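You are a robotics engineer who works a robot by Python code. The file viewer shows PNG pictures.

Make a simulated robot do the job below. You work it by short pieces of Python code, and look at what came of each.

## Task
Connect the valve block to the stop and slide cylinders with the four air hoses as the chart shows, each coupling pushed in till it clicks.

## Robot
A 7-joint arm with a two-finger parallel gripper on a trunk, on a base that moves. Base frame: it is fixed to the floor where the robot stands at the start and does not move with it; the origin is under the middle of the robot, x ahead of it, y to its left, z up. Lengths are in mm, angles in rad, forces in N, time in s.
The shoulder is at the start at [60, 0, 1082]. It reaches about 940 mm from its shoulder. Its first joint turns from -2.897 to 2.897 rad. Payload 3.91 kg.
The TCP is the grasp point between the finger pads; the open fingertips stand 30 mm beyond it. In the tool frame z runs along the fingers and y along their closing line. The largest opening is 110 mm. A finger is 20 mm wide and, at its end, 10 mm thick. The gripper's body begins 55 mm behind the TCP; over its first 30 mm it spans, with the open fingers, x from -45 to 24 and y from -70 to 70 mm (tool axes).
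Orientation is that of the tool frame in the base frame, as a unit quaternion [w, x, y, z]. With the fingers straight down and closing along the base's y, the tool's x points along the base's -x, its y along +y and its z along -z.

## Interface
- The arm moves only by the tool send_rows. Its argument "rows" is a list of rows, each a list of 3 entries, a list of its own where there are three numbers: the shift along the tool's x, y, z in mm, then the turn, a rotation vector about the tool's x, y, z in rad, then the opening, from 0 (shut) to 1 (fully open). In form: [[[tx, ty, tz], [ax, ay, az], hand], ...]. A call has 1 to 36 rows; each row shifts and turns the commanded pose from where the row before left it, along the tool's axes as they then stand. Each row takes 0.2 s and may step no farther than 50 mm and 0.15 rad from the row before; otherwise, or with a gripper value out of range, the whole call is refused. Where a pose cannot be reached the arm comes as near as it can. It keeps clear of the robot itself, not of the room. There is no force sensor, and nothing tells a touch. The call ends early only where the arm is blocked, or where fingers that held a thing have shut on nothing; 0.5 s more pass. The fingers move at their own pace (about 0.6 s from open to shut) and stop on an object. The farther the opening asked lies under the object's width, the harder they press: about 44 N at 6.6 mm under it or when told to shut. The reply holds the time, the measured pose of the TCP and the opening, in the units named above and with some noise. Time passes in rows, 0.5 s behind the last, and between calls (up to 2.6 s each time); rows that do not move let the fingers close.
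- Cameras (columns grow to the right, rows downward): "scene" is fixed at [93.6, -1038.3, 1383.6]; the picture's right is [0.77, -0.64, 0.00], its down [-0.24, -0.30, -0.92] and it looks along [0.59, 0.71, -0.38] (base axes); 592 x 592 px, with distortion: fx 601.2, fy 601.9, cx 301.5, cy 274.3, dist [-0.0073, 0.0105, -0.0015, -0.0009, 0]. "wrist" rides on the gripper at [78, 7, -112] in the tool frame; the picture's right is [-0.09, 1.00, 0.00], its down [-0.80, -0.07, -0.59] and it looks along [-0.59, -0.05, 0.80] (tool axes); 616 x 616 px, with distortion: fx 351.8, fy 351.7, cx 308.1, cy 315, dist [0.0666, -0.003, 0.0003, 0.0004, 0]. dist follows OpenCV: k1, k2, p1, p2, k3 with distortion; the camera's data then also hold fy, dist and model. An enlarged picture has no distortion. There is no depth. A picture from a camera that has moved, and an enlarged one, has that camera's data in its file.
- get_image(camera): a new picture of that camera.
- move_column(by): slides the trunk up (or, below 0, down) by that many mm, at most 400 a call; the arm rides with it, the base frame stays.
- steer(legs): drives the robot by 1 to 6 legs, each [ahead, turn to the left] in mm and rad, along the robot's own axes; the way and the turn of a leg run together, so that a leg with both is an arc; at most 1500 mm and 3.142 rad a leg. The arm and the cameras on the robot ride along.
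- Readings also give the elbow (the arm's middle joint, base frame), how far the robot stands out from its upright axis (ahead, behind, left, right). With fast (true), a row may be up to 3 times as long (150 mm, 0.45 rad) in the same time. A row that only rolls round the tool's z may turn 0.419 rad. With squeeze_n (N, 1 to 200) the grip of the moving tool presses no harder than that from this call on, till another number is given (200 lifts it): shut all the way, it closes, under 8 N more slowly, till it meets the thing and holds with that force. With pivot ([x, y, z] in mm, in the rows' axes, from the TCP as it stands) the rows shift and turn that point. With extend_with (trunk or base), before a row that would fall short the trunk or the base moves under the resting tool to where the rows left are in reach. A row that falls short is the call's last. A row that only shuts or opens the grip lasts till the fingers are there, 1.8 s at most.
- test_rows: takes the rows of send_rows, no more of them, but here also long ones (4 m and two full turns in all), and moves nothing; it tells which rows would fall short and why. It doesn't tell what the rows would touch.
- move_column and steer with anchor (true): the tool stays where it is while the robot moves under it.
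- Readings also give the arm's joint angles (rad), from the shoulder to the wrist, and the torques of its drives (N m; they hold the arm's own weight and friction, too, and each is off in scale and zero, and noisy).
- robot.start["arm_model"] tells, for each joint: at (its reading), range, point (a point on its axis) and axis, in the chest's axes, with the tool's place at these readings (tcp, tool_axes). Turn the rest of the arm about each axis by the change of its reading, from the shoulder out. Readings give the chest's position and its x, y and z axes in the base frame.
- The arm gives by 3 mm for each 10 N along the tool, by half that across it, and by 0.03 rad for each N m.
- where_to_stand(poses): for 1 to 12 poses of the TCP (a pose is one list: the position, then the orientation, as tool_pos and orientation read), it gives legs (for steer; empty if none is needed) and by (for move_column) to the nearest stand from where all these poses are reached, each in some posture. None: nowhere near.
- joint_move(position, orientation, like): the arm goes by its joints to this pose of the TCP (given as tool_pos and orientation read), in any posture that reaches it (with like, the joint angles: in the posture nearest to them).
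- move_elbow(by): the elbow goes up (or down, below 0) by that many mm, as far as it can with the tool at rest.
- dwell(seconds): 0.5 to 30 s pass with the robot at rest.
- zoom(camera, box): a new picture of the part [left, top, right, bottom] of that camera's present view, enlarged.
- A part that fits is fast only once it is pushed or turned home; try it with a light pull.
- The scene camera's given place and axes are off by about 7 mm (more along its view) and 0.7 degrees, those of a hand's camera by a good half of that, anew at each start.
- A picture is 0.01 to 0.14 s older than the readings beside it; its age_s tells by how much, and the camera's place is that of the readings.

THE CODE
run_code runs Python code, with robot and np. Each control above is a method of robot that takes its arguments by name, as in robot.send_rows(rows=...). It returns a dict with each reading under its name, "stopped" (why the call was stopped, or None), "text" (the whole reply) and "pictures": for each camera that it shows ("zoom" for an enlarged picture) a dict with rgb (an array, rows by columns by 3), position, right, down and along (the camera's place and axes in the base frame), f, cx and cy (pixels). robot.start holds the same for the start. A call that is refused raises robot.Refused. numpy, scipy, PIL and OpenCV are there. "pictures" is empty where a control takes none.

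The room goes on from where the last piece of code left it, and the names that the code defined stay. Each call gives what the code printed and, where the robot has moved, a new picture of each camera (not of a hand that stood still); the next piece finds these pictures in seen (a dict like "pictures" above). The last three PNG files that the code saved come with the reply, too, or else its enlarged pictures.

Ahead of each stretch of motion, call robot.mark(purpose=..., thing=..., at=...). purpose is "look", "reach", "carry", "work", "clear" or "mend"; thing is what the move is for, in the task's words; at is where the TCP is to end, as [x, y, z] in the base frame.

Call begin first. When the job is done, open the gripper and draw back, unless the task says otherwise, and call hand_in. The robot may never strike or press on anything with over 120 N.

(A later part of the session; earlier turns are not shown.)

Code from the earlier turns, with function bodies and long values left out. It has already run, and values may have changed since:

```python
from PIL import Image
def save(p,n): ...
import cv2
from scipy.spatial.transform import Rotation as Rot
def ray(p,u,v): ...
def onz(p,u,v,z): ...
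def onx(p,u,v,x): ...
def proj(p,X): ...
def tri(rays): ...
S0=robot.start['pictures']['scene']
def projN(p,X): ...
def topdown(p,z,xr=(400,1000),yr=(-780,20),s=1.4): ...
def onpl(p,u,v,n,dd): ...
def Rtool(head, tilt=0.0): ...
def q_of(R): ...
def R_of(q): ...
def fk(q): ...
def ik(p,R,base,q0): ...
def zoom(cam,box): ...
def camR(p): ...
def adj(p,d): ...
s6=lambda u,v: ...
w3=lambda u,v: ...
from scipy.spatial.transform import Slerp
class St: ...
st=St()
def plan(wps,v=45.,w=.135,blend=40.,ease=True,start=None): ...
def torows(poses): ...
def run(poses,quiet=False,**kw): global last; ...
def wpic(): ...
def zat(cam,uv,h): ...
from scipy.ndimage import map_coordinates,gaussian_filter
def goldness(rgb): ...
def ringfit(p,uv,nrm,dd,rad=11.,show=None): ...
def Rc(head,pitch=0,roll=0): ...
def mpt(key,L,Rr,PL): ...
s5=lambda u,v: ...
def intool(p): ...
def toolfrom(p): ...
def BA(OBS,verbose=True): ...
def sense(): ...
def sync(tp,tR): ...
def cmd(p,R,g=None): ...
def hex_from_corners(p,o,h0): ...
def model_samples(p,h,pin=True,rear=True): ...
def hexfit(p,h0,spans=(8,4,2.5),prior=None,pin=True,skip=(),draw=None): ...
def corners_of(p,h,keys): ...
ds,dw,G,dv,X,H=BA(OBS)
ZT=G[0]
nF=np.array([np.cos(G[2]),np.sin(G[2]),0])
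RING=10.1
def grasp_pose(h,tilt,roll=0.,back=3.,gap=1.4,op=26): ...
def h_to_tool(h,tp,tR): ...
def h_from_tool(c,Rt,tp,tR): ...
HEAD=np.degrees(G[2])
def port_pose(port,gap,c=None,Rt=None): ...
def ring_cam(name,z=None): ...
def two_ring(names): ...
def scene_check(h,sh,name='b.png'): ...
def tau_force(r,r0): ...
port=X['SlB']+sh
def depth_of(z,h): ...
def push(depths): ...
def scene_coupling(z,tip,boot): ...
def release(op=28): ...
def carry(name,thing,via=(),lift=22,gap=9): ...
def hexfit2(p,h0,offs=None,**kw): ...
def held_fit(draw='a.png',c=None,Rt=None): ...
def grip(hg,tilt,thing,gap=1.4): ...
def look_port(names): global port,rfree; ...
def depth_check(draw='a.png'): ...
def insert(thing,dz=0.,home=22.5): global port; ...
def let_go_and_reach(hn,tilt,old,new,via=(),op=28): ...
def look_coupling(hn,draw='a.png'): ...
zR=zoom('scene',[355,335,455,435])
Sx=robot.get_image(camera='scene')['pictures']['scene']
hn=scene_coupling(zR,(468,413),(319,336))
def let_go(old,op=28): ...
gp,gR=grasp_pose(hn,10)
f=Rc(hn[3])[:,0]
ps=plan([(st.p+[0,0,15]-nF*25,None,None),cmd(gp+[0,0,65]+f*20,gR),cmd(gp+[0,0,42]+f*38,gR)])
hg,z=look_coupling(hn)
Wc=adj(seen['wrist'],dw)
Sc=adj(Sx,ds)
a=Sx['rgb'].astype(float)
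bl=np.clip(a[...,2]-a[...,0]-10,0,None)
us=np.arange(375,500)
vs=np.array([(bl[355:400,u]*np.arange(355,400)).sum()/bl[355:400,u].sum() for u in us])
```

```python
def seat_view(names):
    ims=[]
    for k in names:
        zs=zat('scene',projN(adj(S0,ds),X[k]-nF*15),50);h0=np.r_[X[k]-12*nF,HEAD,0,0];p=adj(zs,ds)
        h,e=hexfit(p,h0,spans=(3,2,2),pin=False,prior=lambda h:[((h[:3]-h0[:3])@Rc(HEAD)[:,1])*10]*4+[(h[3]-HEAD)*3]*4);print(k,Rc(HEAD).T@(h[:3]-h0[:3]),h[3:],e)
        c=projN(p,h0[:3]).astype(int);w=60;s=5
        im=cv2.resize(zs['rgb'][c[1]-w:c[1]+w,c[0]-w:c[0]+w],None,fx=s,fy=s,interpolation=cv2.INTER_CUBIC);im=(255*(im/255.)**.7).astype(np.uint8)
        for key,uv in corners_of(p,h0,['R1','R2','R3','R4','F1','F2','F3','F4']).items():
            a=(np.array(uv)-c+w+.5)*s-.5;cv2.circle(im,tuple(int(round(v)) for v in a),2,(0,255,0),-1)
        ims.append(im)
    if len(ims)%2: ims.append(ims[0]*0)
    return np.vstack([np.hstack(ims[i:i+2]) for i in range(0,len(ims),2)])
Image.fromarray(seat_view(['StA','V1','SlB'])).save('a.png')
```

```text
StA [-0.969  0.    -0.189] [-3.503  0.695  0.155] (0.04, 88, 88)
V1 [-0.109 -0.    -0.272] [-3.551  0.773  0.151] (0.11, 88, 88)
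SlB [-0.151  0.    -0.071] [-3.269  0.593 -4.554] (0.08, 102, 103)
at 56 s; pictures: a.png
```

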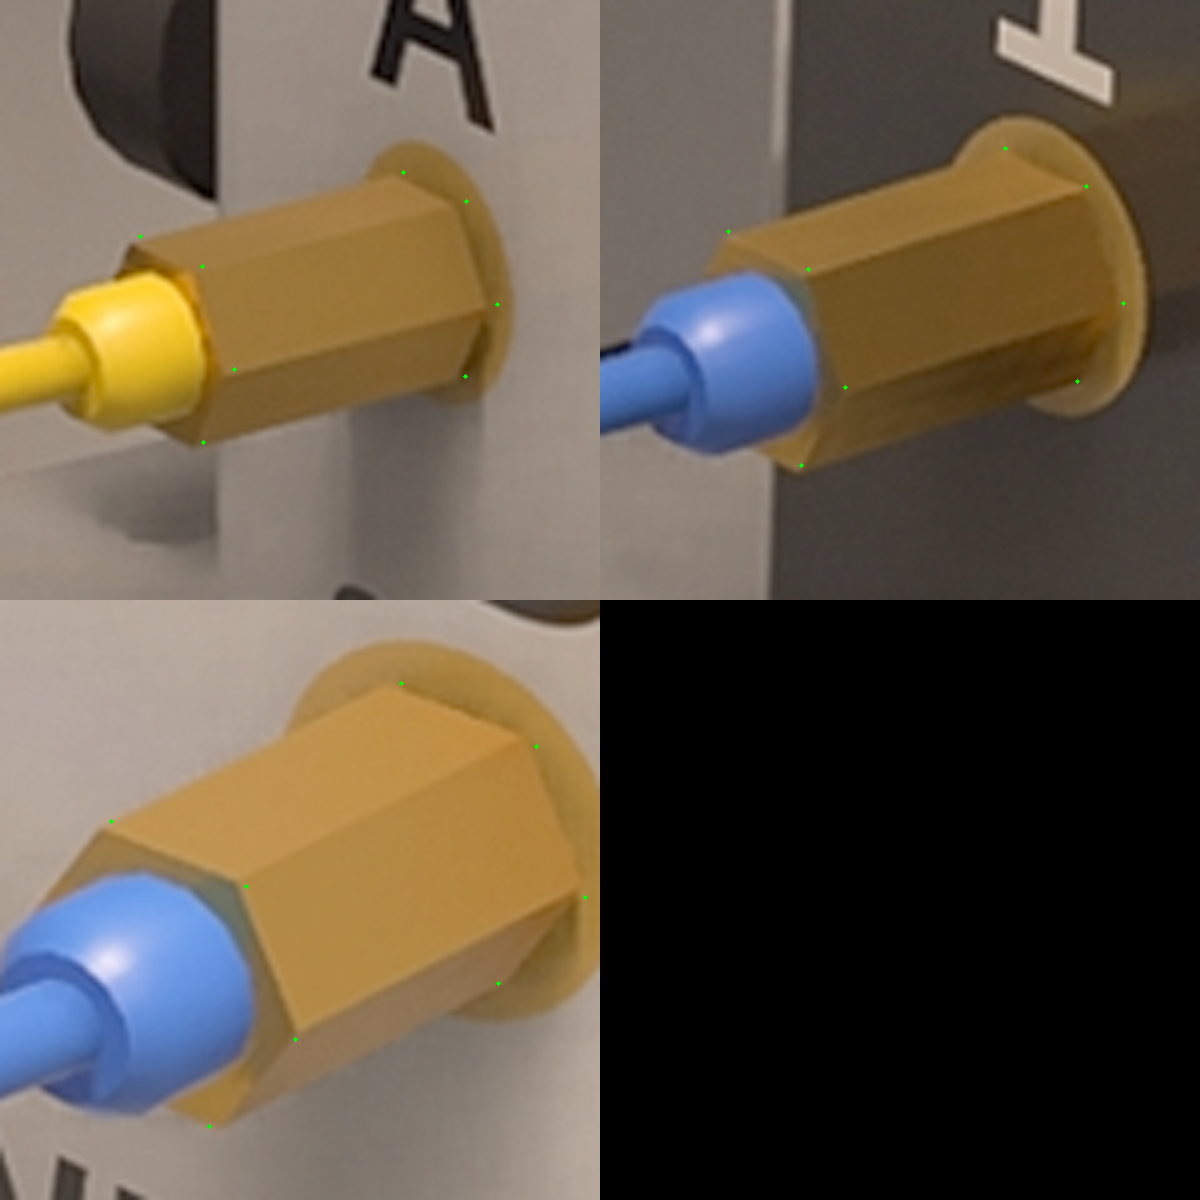

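```python
gp,gR=grasp_pose(hg,10);F=Rc(hg[3])
ps=plan([cmd(gp+F@[47,-2,22],gR),cmd(gp+F@[45,-2,4],gR),cmd(gp+F@[20,0,2],gR),cmd(gp+F@[0,0,.6],gR)],v=14,blend=10)
r=run(ps)
hg2,z=look_coupling(hg);W,tp,tR=sense();print(h_to_tool(hg2,tp,tR))
save(zoom('scene',[365,325,465,425]),'c.png')
```

```text
t 58.1 n 8 stopped None [("joints allow a turn about the tool's z of", [2.618, -5.236])] pos [ 712.2 -562.1  914.4] err [ 1.793 -0.429  1.05 ] rot mrad [0.942 0.543 6.237] grip 25.4
  q [-0.529, 0.778, -0.866, 1.939, 0.634, 0.698, 0.846] tau [-0.16, -16.87, -5.14, -4.06, -0.1, -0.03, -0.03] chest [185.4, -442.8, 1081.9] elbow [507.7, -337.8, 1336.5]
actual [ 711.769 -562.476  912.592] off [ 1.362 -0.805 -0.758] dR [ 2.205 -1.762  5.732]
coupling [ 710.957 -571.321  885.733  -94.16    -0.3      0.08 ] (0.07, 42, 42)
(array([-3.999, -0.843, 27.993]), array([[-0.98 , -0.085, -0.18 ],
       [-0.086,  0.996, -0.005],
       [ 0.18 ,  0.011, -0.984]]))
at 58 s; pictures: scene, wrist, a.png, c.png
```

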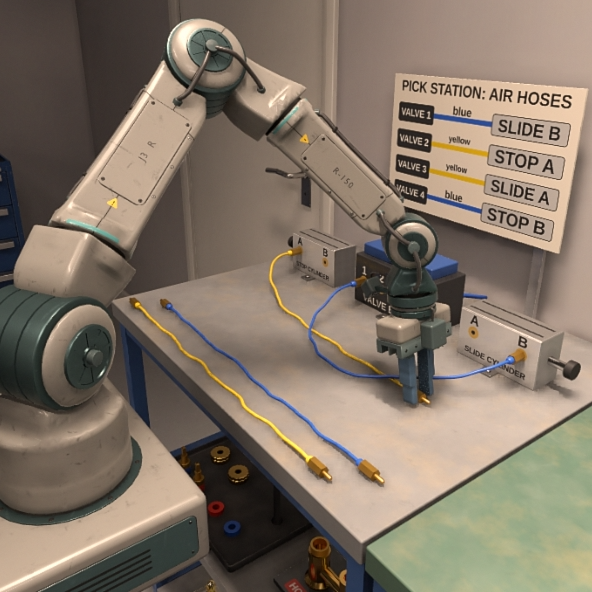

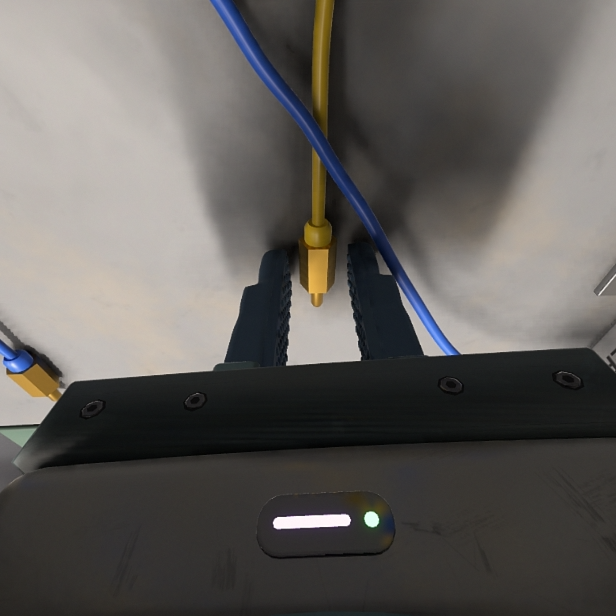

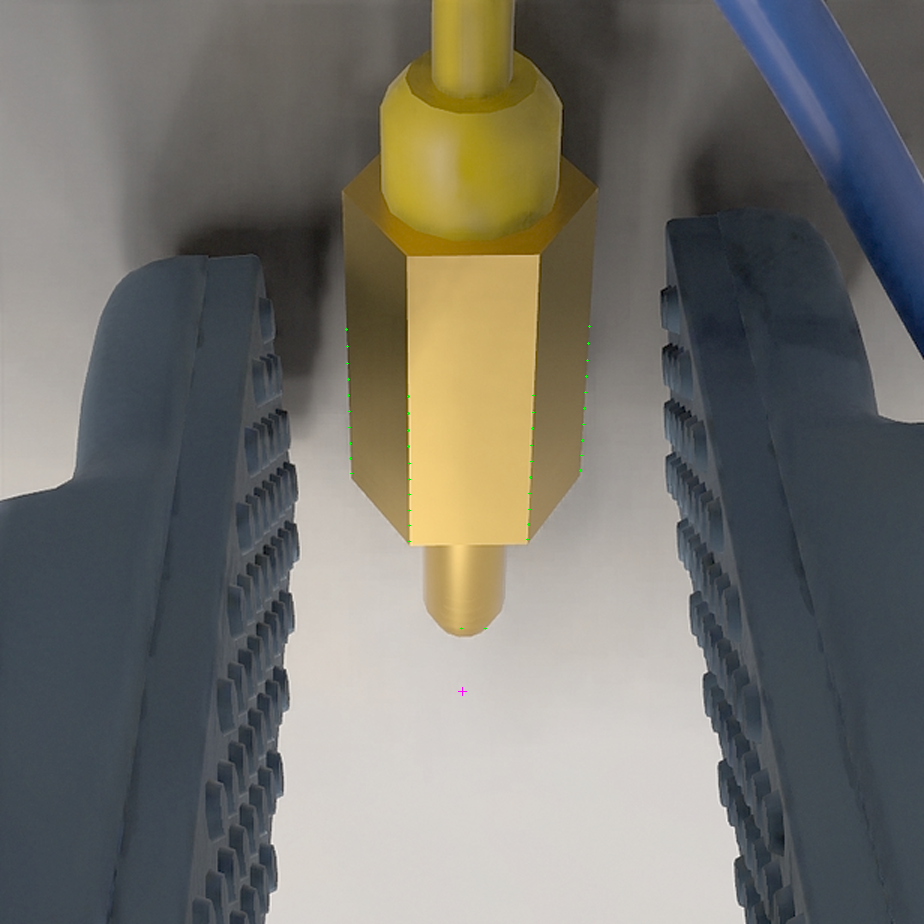

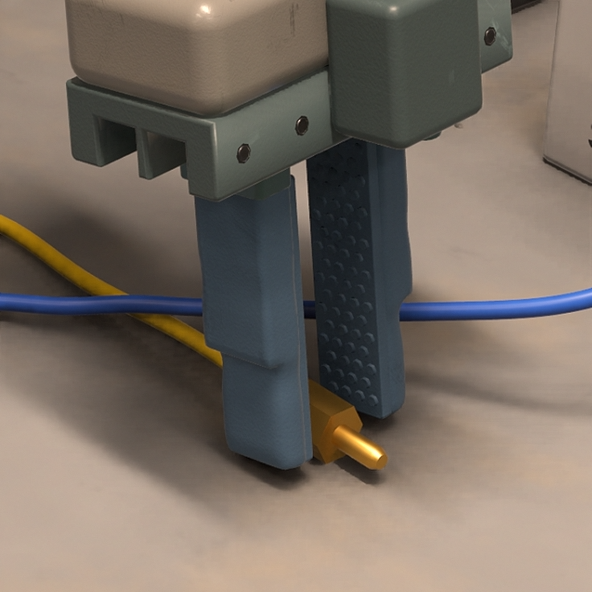

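```python
o={k:(v[0]/1.5,v[1]/1.5) for k,v in {'R3':(342,191),'R2':(407,256),'R1':(539,255),'R0':(597,188),'F3':(351,476),'F2':(410,545),'F1':(527,544),'F0':(581,474)}.items()}
h,e=hex_from_corners(adj(z,dw),o,hg2);hg2,e=hexfit2(adj(z,dw),h,offs=[(0,0)]);print(hg2,e,h_to_tool(hg2,tp,tR)[0])
if e[1]>90: print(grip(hg2,10,'yellow air hose, right coupling'))
Sx=robot.get_image(camera='scene')['pictures']['scene']
Image.fromarray(topdown(adj(Sx,ds),ZT+3,xr=(440,1000),yr=(-740,80),s=1.3)).save('c.png')
```

```text
[ 711.539 -563.265  885.797  -94.111   -0.294    0.075] (0.09, 117, 117) [ 3.913 -0.155 26.52 ]
t 58.9 n 2 stopped None [("joints allow a turn about the tool's z of", [2.443, -5.411])] pos [ 713.  -555.4  913.7] err [ 2.283 -0.446  1.482] rot mrad [1.352 5.951 2.985] grip 14.5
  hex [ 712.769 -561.737  886.511  -94.329   -5.65     1.323] (0.12, 31, 33) in tool [-2.464  0.11  26.938] [-0.963 -0.004  0.27 ]
  planned [-2.954  0.    26.581]
False
at 59 s; pictures: scene, wrist, b.png, c.png
```

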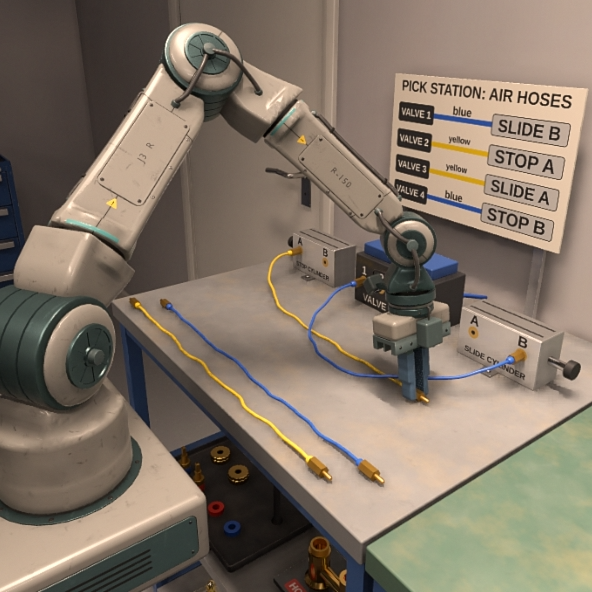

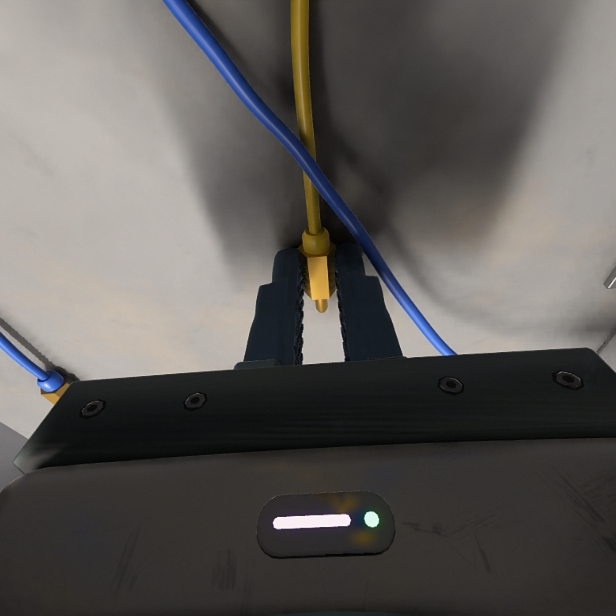

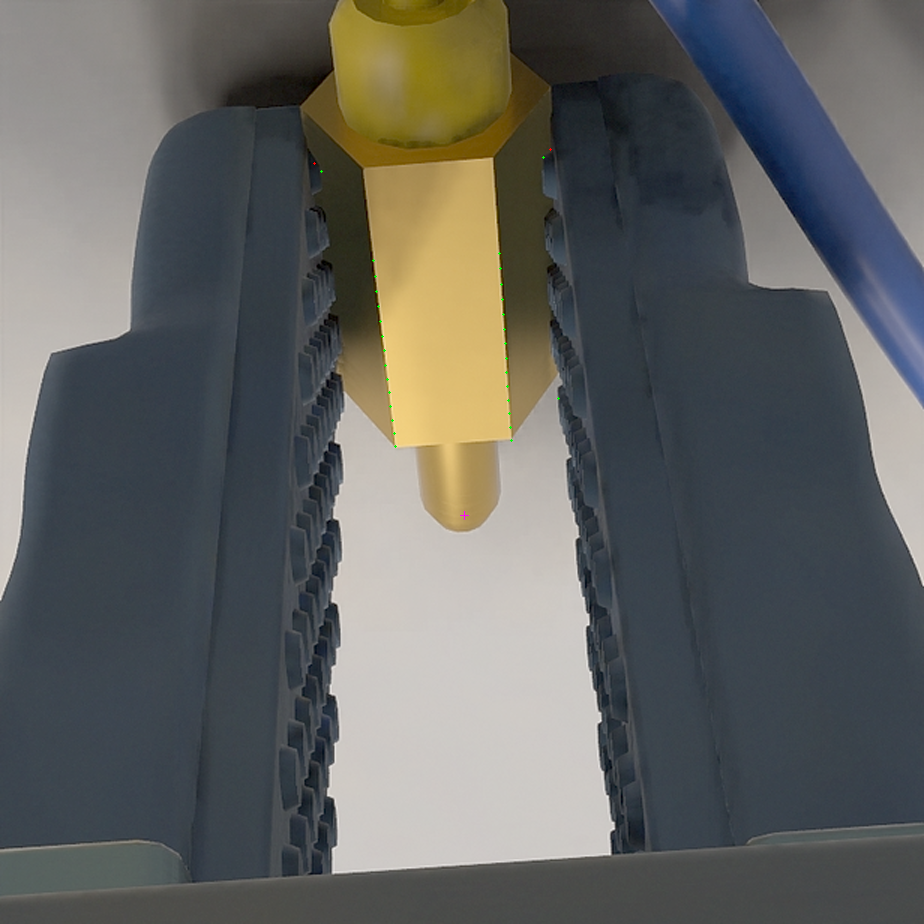

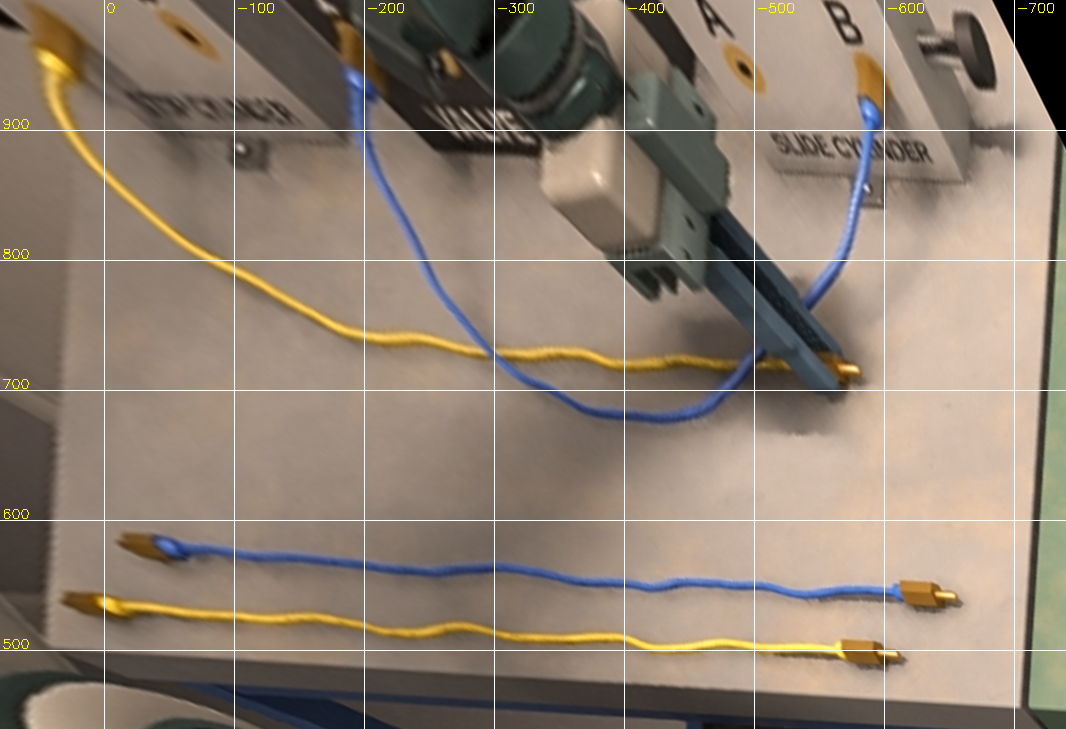

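```python
c,Rt=h_to_tool(hg2,*grasp_pose(hg2,10))
h,e,st.c,st.Rt,tp,tR,z=held_fit('a.png',c-4*Rt[:,0],Rt)
def face_room(): return 12-(np.array([-10,0,30])-st.c)@st.Rt[:,0]
print('finger to face at full depth',face_room())
```

```text
hex [ 712.847 -558.615  886.484  -94.167   -0.028    0.071] (0.05, 73, 75) in tool [ 0.612 -0.032 26.422] [-0.985 -0.002  0.175]
finger to face at full depth 0.9261269328838644
at 59 s; pictures: a.png
```

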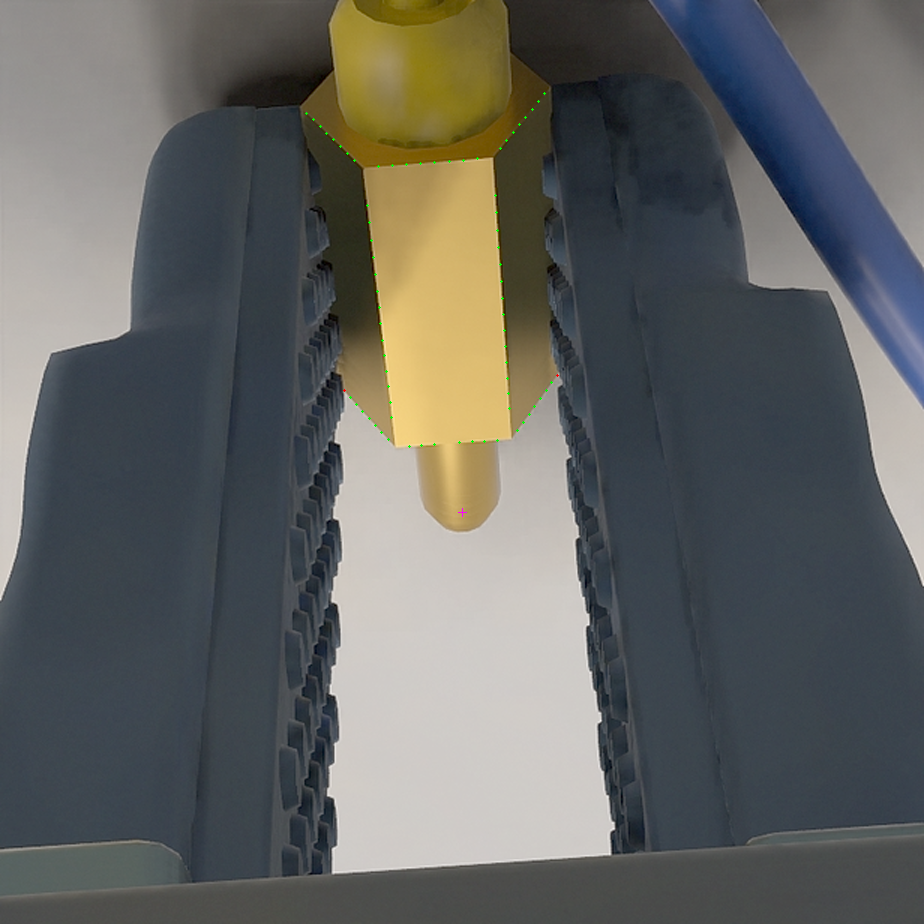

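```python
pp,pR=port_pose(X['V2'],11)
robot.mark(purpose='carry',thing='yellow air hose coupling to VALVE 2',at=[float(a) for a in pp])
p0=st.p.copy()
ps=plan([(p0+[-12,0,10],None,None),(p0+[-75,8,30],None,None),(p0+[-135,34,50],None,None)],v=28,blend=40)
print(robot.test_rows(rows=torows(ps))['text']);r=run(ps)
Sx=robot.get_image(camera='scene')['pictures']['scene']
save(zoom('scene',[250,250,450,450]),'c.png')
```

```text
every row is in reach
t 60.7 n 7 stopped None [("joints allow a turn about the tool's z of", [2.618, -4.887])] pos [ 575.4 -523.   963.1] err [-0.317 -2.046  0.882] rot mrad [2.705 4.49  3.104] grip 14.5
  q [-0.942, 0.485, -1.176, 2.37, 0.492, 0.604, 0.997] tau [0.54, -8.88, -3.26, -4.66, -0.15, -0.08, 0.01] chest [184.2, -443.9, 1081.7] elbow [393.4, -321.5, 1411.3]
at 61 s; pictures: scene, wrist, c.png
```

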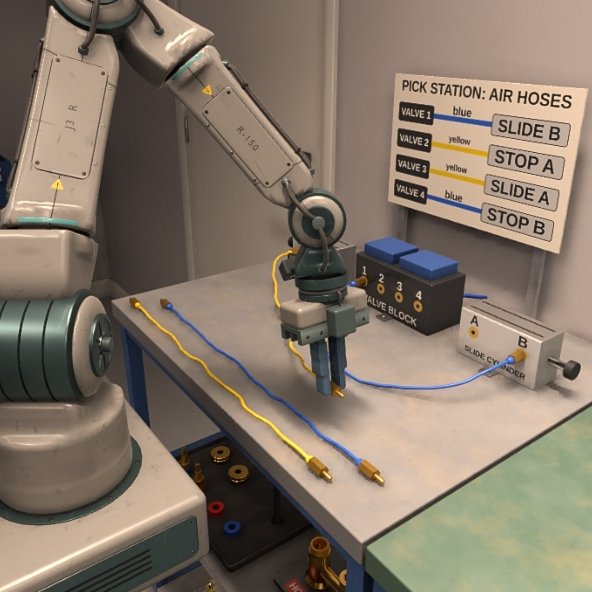

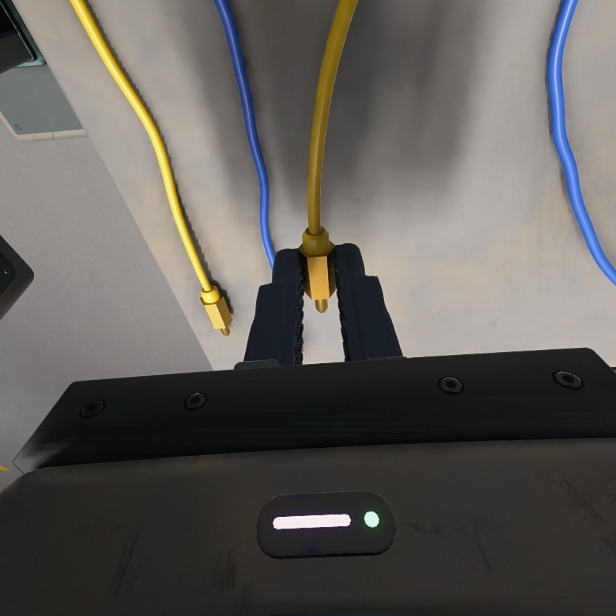

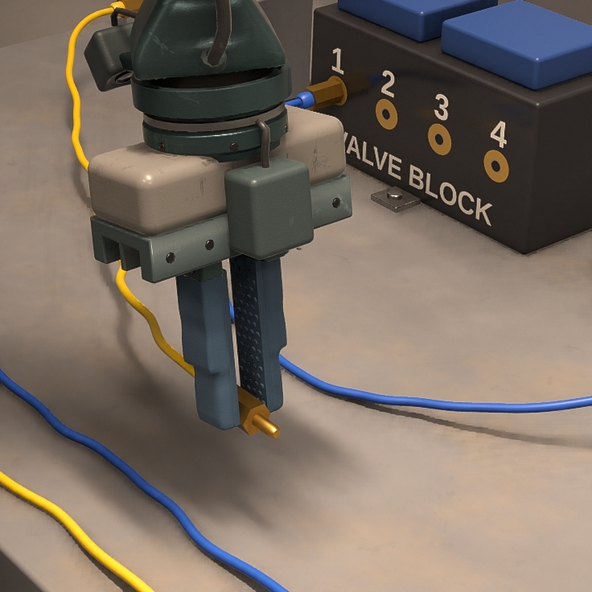

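```python
st.off=np.array([-1.2,.3,-1.3]);st.dR=Rot.from_rotvec([.002,.002,.005]).as_matrix()
sl=Slerp([0,1],Rot.from_matrix([st.dR@st.R,pR]))
ps=plan([cmd([735,-405,972],sl(.75).as_matrix()),cmd(pp-nF*25+[0,-4,2],pR),cmd(pp,pR)],v=30)
print(robot.test_rows(rows=torows(ps))['text']);r=run(ps)
h=look_port(['V2','V3','V4']);print(face_room())
```

```text
every row is in reach
t 64.1 n 15 stopped None [("joints allow a turn about the tool's z of", [3.491, -4.014])] pos [ 842.  -322.9  956. ] err [0.292 0.675 0.03 ] rot mrad [-0.143  3.207 -2.177] grip 14.5
  q [-0.576, 0.763, -0.468, 1.525, 0.391, 0.771, 0.005] tau [0.13, -21.23, -2.69, -5.85, 0.08, -0.26, -0.07] chest [184.5, -443.8, 1081.6] elbow [497.7, -318.0, 1332.0]
  hex [ 845.152 -323.346  929.224   -4.253    0.05     0.257] (0.06, 75, 75) in tool [ 0.457 -0.039 26.653] [-0.985 -0.008  0.173]
actual [ 840.987 -323.011  955.552] off [-0.721  0.564 -0.418] dR [ 1.321  2.904 -1.803]
  ring V2 [0.227 0.374 0.725] 0.031 103
  ring V3 [0.118 0.193 0.825] 0.034 120
  ring V4 [-0.117  0.192  1.035] 0.03 120
  map shift by baseline [-0.405  0.428  1.302] [-0.003  0.064  0.013 -0.034 -0.01  -0.031]
tip-port (fwd,left,up) [-9.94  -0.503 -0.601]
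1.1222217190262906
at 64 s; pictures: scene, wrist, a.png, c.png
```

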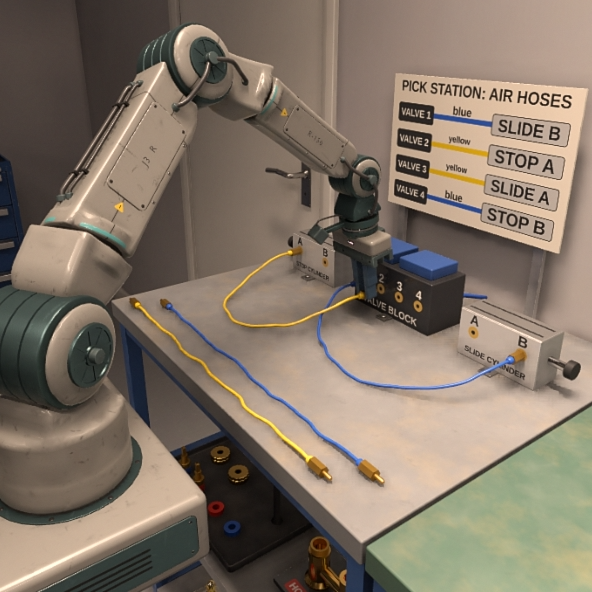

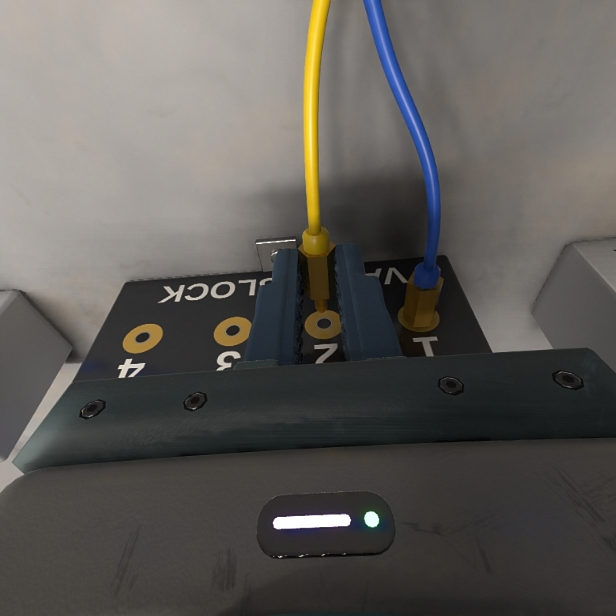

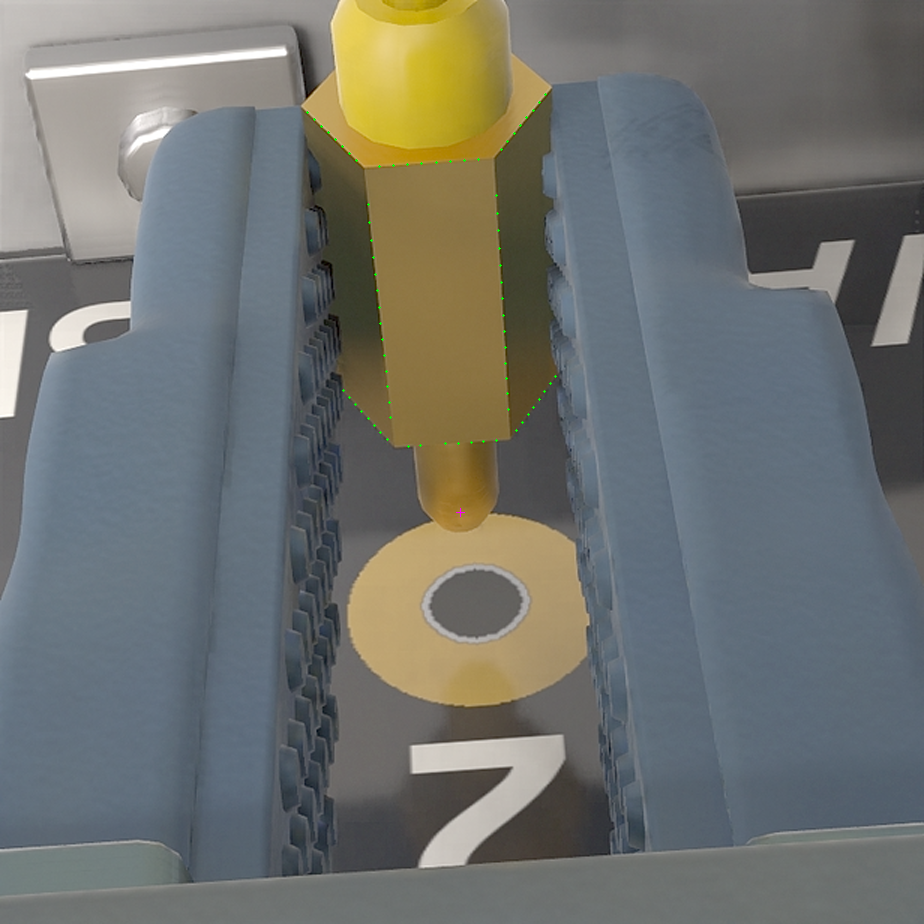

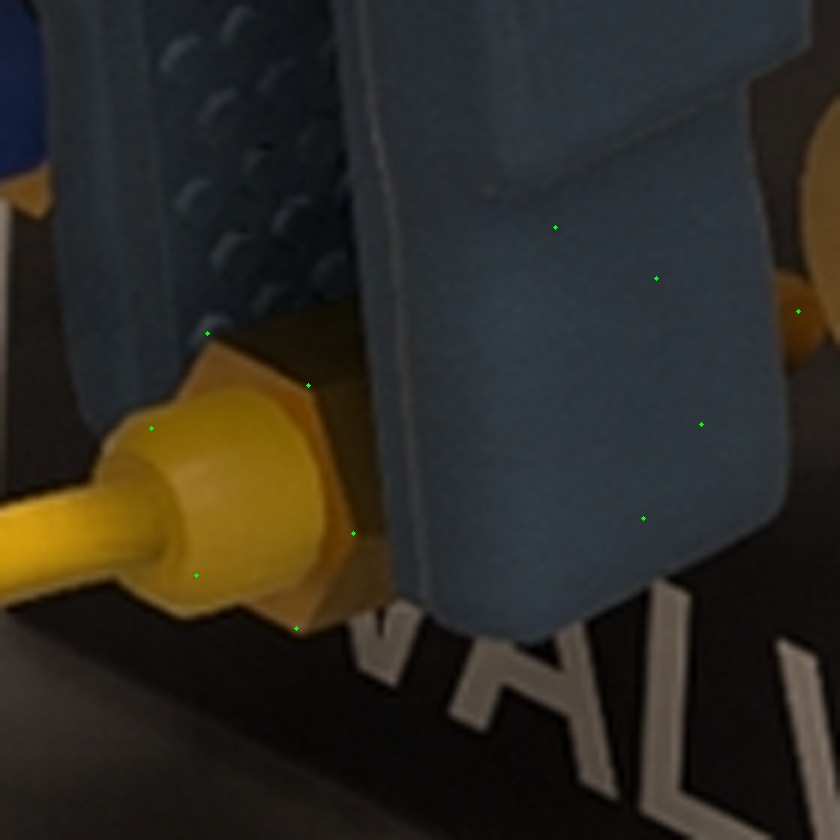

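```python
def insert(thing,dz=0.,home=23.,pull=9.8):
    global port
    port=port+[0,0,dz]
    robot.mark(purpose='work',thing=thing,at=[float(a) for a in port_pose(port,-14)[0]])
    push([-6,-2,1,4,7]);d=depth_check()
    if d<3.3: print('NOT ENTERED');return False
    push([11,15,19.5,home]);d=depth_check()
    if d<13.75: print('NOT HOME');return False
    push([17,12.5,pull]);d2=depth_check()
    return d-d2<.27
print(insert('yellow air hose coupling into VALVE 2',dz=.25))
zR=zoom('scene',[295,420,395,520]);zL=zoom('scene',[110,255,210,355]);Image.fromarray(np.hstack([zR['rgb'],zL['rgb']])).save('c.png')
Image.fromarray(seat_view(['StA','SlB'])).save('b.png')
```

```text
t 65.5 n 5 stopped None [("joints allow a turn about the tool's z of", [3.491, -3.84])] pos [ 858.5 -323.5  956.7] err [-0.141  1.022 -0.147] rot mrad [-2.127 10.381  0.704] grip 14.5
  q [-0.55, 0.799, -0.459, 1.449, 0.386, 0.82, -0.002] tau [-0.02, -24.5, -2.94, -8.8, 0.33, -1.26, -0.08] chest [184.1, -444.0, 1081.6] elbow [511.7, -319.9, 1324.7]
  force [3.449 1.907 4.281]
  hex [ 858.976 -324.282  929.062   -3.246   -0.477    0.08 ] (0.06, 75, 76) in tool [ 0.415 -0.046 26.73 ] [-0.985 -0.007  0.173]
  DEPTH (np.float64(5.15), np.float64(22.5))
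t 66.6 n 4 stopped None [("joints allow a turn about the tool's z of", [3.316, -3.84])] pos [ 867.2 -325.5  956.1] err [-7.412  0.001 -0.747] rot mrad [ 0.353 22.441 -1.095] grip 14.5
  q [-0.527, 0.831, -0.452, 1.384, 0.386, 0.862, 0.002] tau [2.55, -25.25, -5.05, -13.34, 0.28, -4.64, -0.2] chest [183.0, -443.0, 1082.5] elbow [521.9, -318.4, 1314.2]
  force [18.517  3.301  2.069]
  hex [ 869.732 -323.865  929.035   -3.203   -1.404    0.175] (0.09, 73, 75) in tool [ 0.491 -0.035 26.722] [-0.984 -0.005  0.177]
  DEPTH (np.float64(16.65), np.float64(12.5))
t 67.5 n 3 stopped None [("joints allow a turn about the tool's z of", [3.491, -3.84])] pos [ 865.7 -324.5  955.5] err [ 4.264  0.194 -1.347] rot mrad [ 1.166 -9.813  3.055] grip 14.5
  q [-0.553, 0.808, -0.473, 1.438, 0.41, 0.806, -0.021] tau [-0.37, -20.84, -2.08, -2.89, -0.09, 1.63, -0.06] chest [185.0, -442.9, 1082.2] elbow [518.7, -316.4, 1320.7]
  force [-8.399 -2.063  1.2  ]
  hex [ 868.709 -324.266  929.384   -3.083    0.759    0.35 ] (0.05, 74, 75) in tool [ 0.381 -0.036 26.79 ] [-0.985 -0.005  0.171]
  DEPTH (np.float64(16.95), np.float64(13.6))
True
StA [-0.82   0.    -0.283] [-3.492  0.896  0.366] (0.05, 87, 88)
SlB [-0.249  0.    -0.015] [-3.356  0.632 -4.502] (0.09, 101, 103)
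at 67 s; pictures: scene, wrist, a.png, c.png, b.png
```

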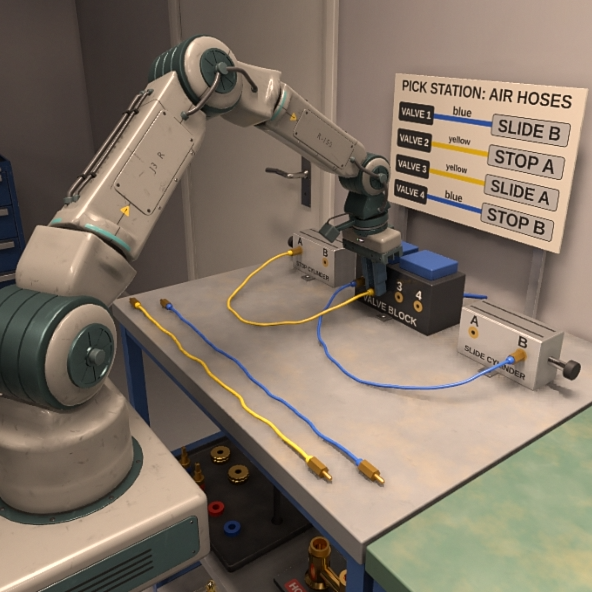

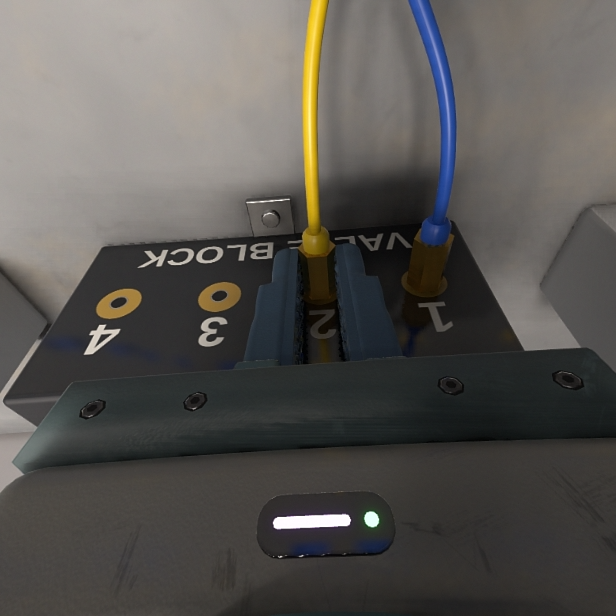

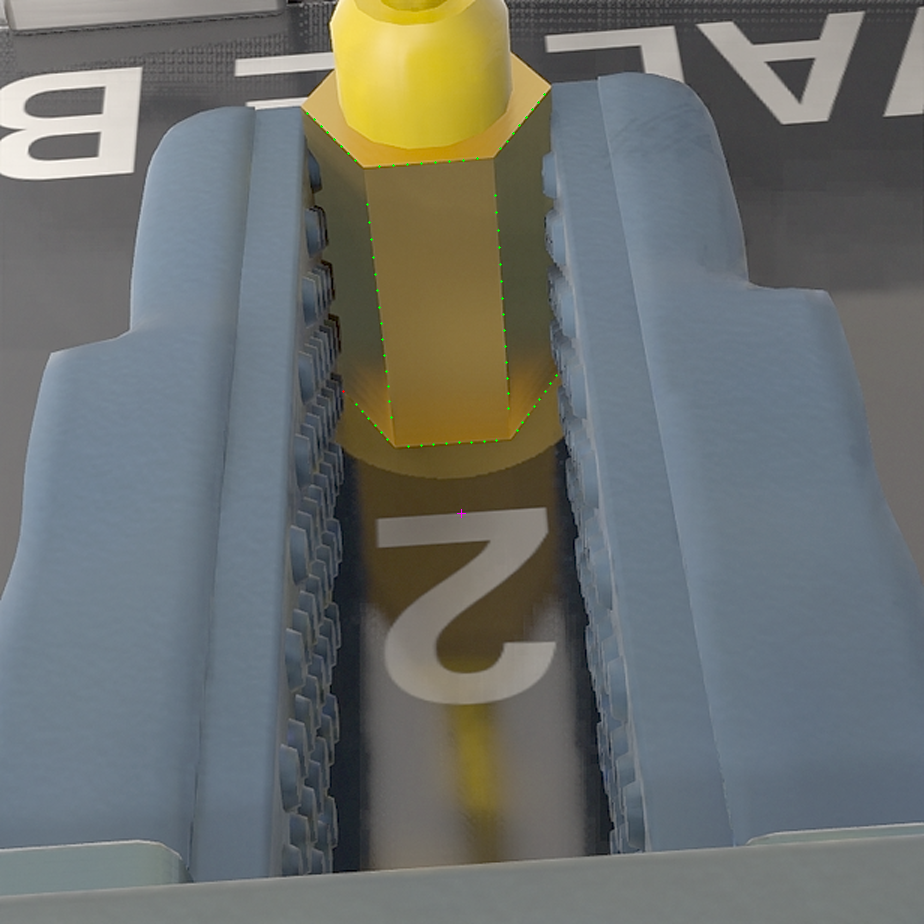

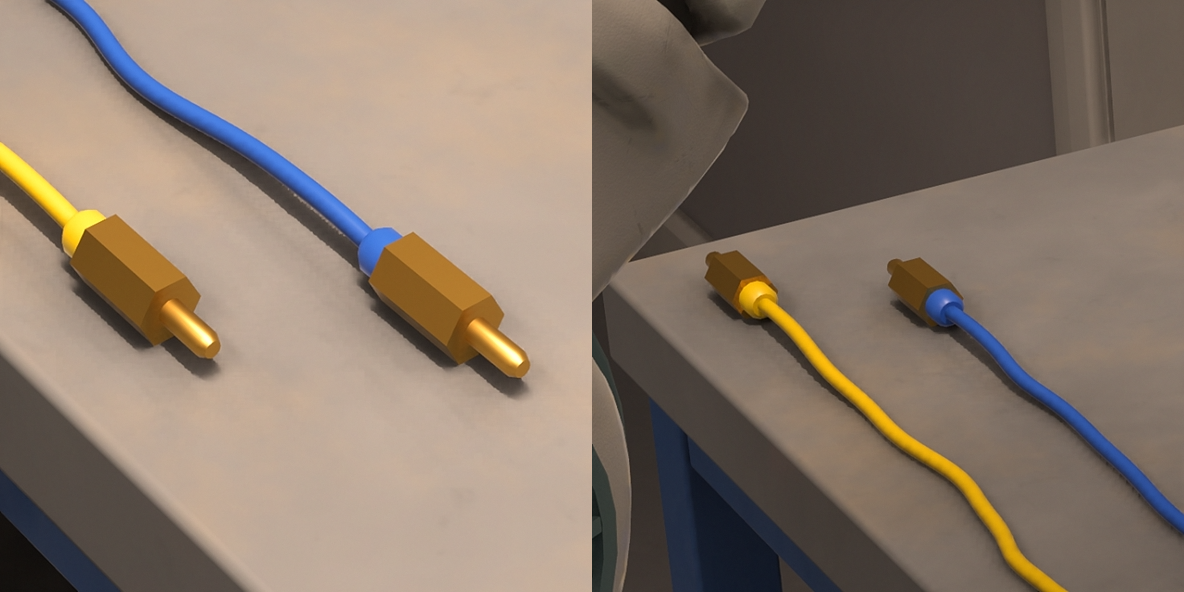

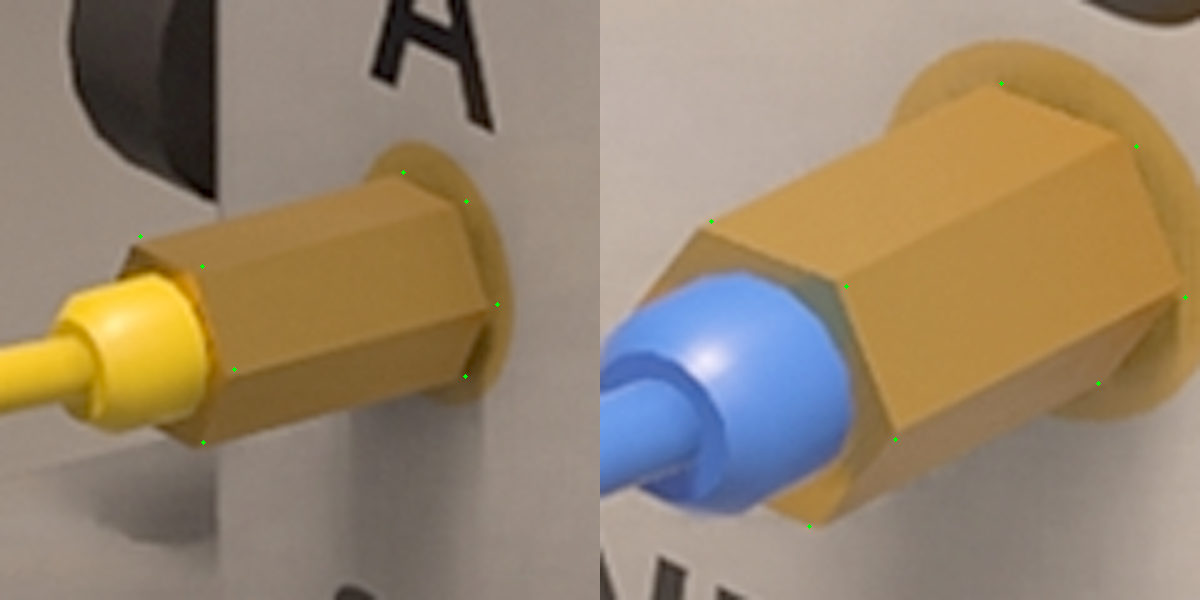

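```python
def depth_of(z,h):
    p=adj(z,dw);g=gaussian_filter(goldness(p['rgb']),.8);a=Rc(*h[3:])[:,0];e1=np.cross([0,0,1.],nF);e2=np.array([0,0,1.])
    an=np.radians(np.linspace(65,115,40));D=np.cos(an)[:,None]*e1+np.sin(an)[:,None]*e2;best=[]
    dsx=np.arange(-2,15,.05)
    for d in dsx:
        c=h[:3]+(26-d)*a;qi=projN(p,c+(RING-.15)*D);qo=projN(p,c+(RING+.15)*D)
        best.append(np.mean(map_coordinates(g,qi.T[::-1],order=1)-map_coordinates(g,qo.T[::-1],order=1)))
    k=np.argmax(best);return round(float(dsx[k]),2),round(float(best[k]),1)
d=depth_check()
def release(op=28):
    a=cmd(*port_pose(port,-14.2));return [(a[0],a[1],0.),(a[0],a[1],op/110)]
hn=scene_coupling(zR,(522,368),(367,240))
if d>13.7:
    r=let_go_and_reach(hn,10,'yellow air hose coupling in VALVE 2','second blue air hose, right coupling')
    hg,z=look_coupling(hn)
    Image.fromarray(seat_view(['V1','V2'])).save('b.png')
```

```text
hex [ 868.693 -324.265  929.402   -3.086    0.756    0.348] (0.06, 74, 75) in tool [ 0.393 -0.036 26.769] [-0.985 -0.005  0.171]
  DEPTH (13.9, 10.6)
scene [ 539.53  -632.926  886.081  -93.743    0.       0.   ] 47.45771446047216 [ 539.358 -633.173  886.08   -93.598    0.108   -0.09 ] (0.04, 85, 85)
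t 68.9 n 4 stopped None [("joints allow a turn about the tool's z of", [3.316, -3.84])] pos [ 861.3 -324.2  978.8] err [ 0.463  0.457 -0.047] rot mrad [ 1.551 -1.672  1.09 ] grip 28.3
t 72.4 n 15 stopped None [("joints allow a turn about the tool's z of", [2.967, -5.236])] pos [ 541.2 -622.6  941.2] err [ 0.398 -0.366  1.038] rot mrad [-1.23  -0.659  3.144] grip 28.3
  q [-0.49, 0.45, -1.009, 2.402, 0.518, 0.459, 0.66] tau [-0.25, -10.37, -2.98, -3.89, -0.11, -0.17, 0.02] chest [185.2, -442.3, 1082.3] elbow [424.5, -397.8, 1414.2]
actual [ 540.855 -622.578  943.037] off [ 0.053 -0.344  2.876] dR [ 1.791 -2.192  5.411]
coupling [ 539.62  -633.097  887.75   -93.402   -0.185    0.017] (0.1, 118, 118)
V1 [-0.08  -0.     1.047] [-3.509 -3.721  4.898] (0.24, 7, 7)
V2 [ 0.111 -0.    -0.371] [-3.511  1.129  0.328] (0.09, 64, 67)
at 72 s; pictures: scene, wrist, a.png, b.png
```

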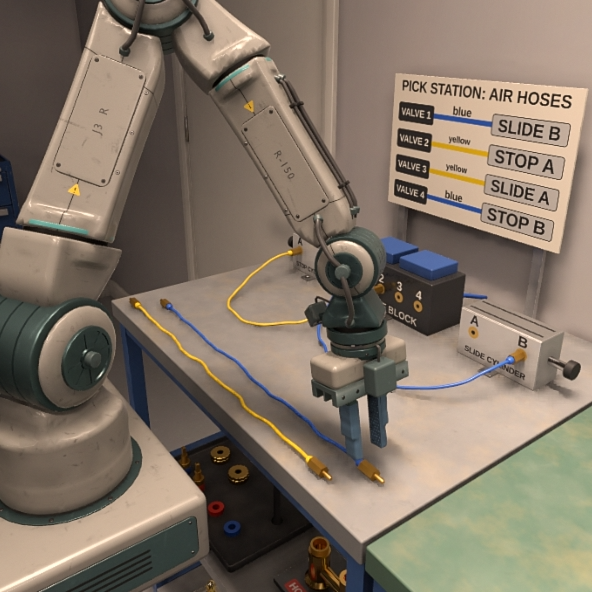

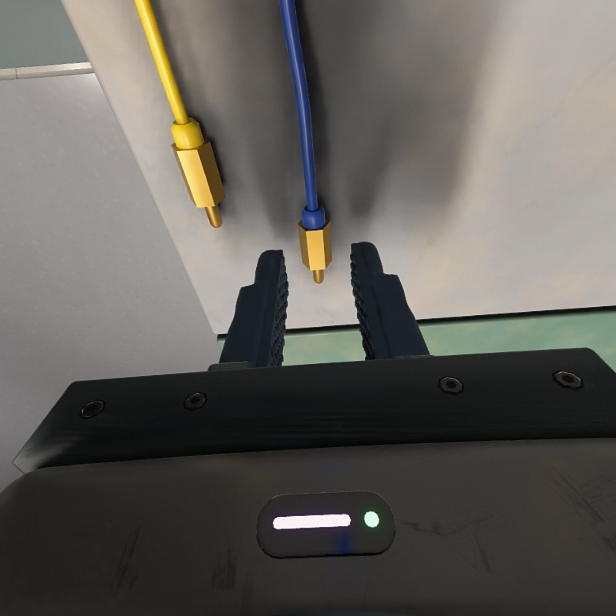

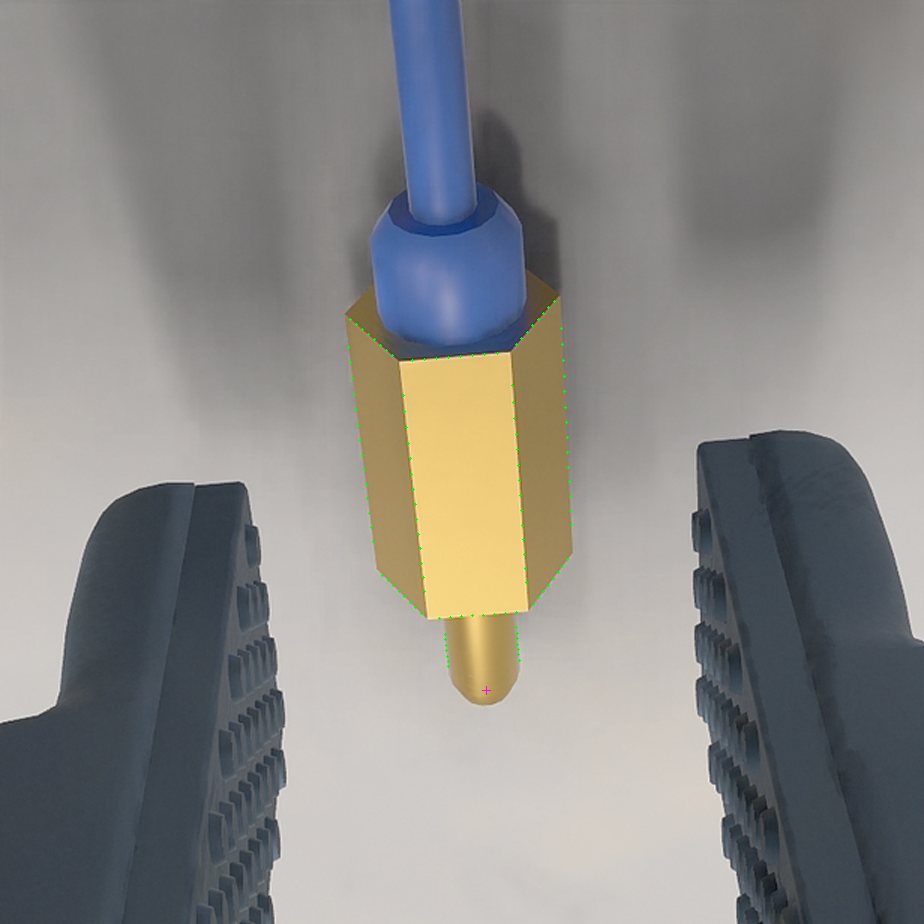

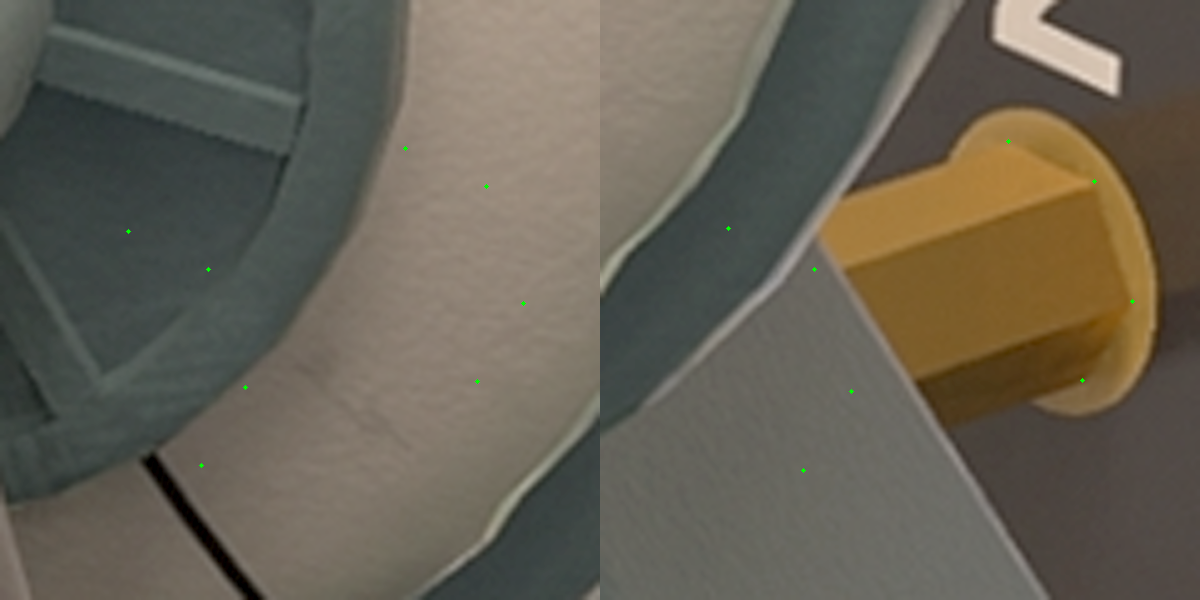

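```python
if grip(hg,10,'second blue air hose, right coupling'):
    st.off=np.array([-.5,.5,0.])
    r=carry('V4','blue air hose coupling to VALVE 4',via=[[670,-510,1010]],gap=11)
    if r: h=look_port(['V4','V3']);print(face_room())
```

```text
t 73.6 n 3 stopped None [("joints allow a turn about the tool's z of", [2.967, -5.236])] pos [ 541.1 -627.1  912.7] err [ 1.087 -1.859  2.161] rot mrad [5.145 2.509 6.164] grip 14.3
  hex [ 540.109 -633.775  886.684  -93.234    0.168   -0.078] (0.08, 73, 74) in tool [-3.893 -0.024 26.1  ] [-0.986  0.002  0.167]
  planned [-2.954 -0.    26.581]
t 77.1 n 15 stopped None [("joints allow a turn about the tool's z of", [3.665, -3.84])] pos [ 831.1 -417.8  953.8] err [0.123 1.08  0.172] rot mrad [-2.74  -0.268  4.121] grip 14.3
  q [-0.417, 0.716, -0.452, 1.616, 0.412, 0.735, -0.185] tau [-0.38, -20.3, -2.68, -6.07, 0.1, -0.27, -0.02] chest [185.3, -442.2, 1082.3] elbow [506.3, -361.6, 1349.2]
  hex [ 838.324 -417.059  927.476   -4.061   -0.216   -0.03 ] (0.07, 74, 75) in tool [-3.941 -0.059 26.203] [-0.986 -0.006  0.166]
actual [ 830.2   -416.41   952.689] off [-0.777  2.47  -0.939] dR [-0.286  2.692  3.64 ]
  ring V4 [-0.131  0.893  0.742] 0.032 114
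  ring V3 [-0.042  1.089  0.703] 0.031 120
  map shift by baseline [-0.651  0.942  1.206] [ 0.009  0.118 -0.008 -0.116]
tip-port (fwd,left,up) [-10.747   0.687  -2.374]
5.394163051348316
at 77 s; pictures: scene, wrist, b.png, a.png, c.png
```

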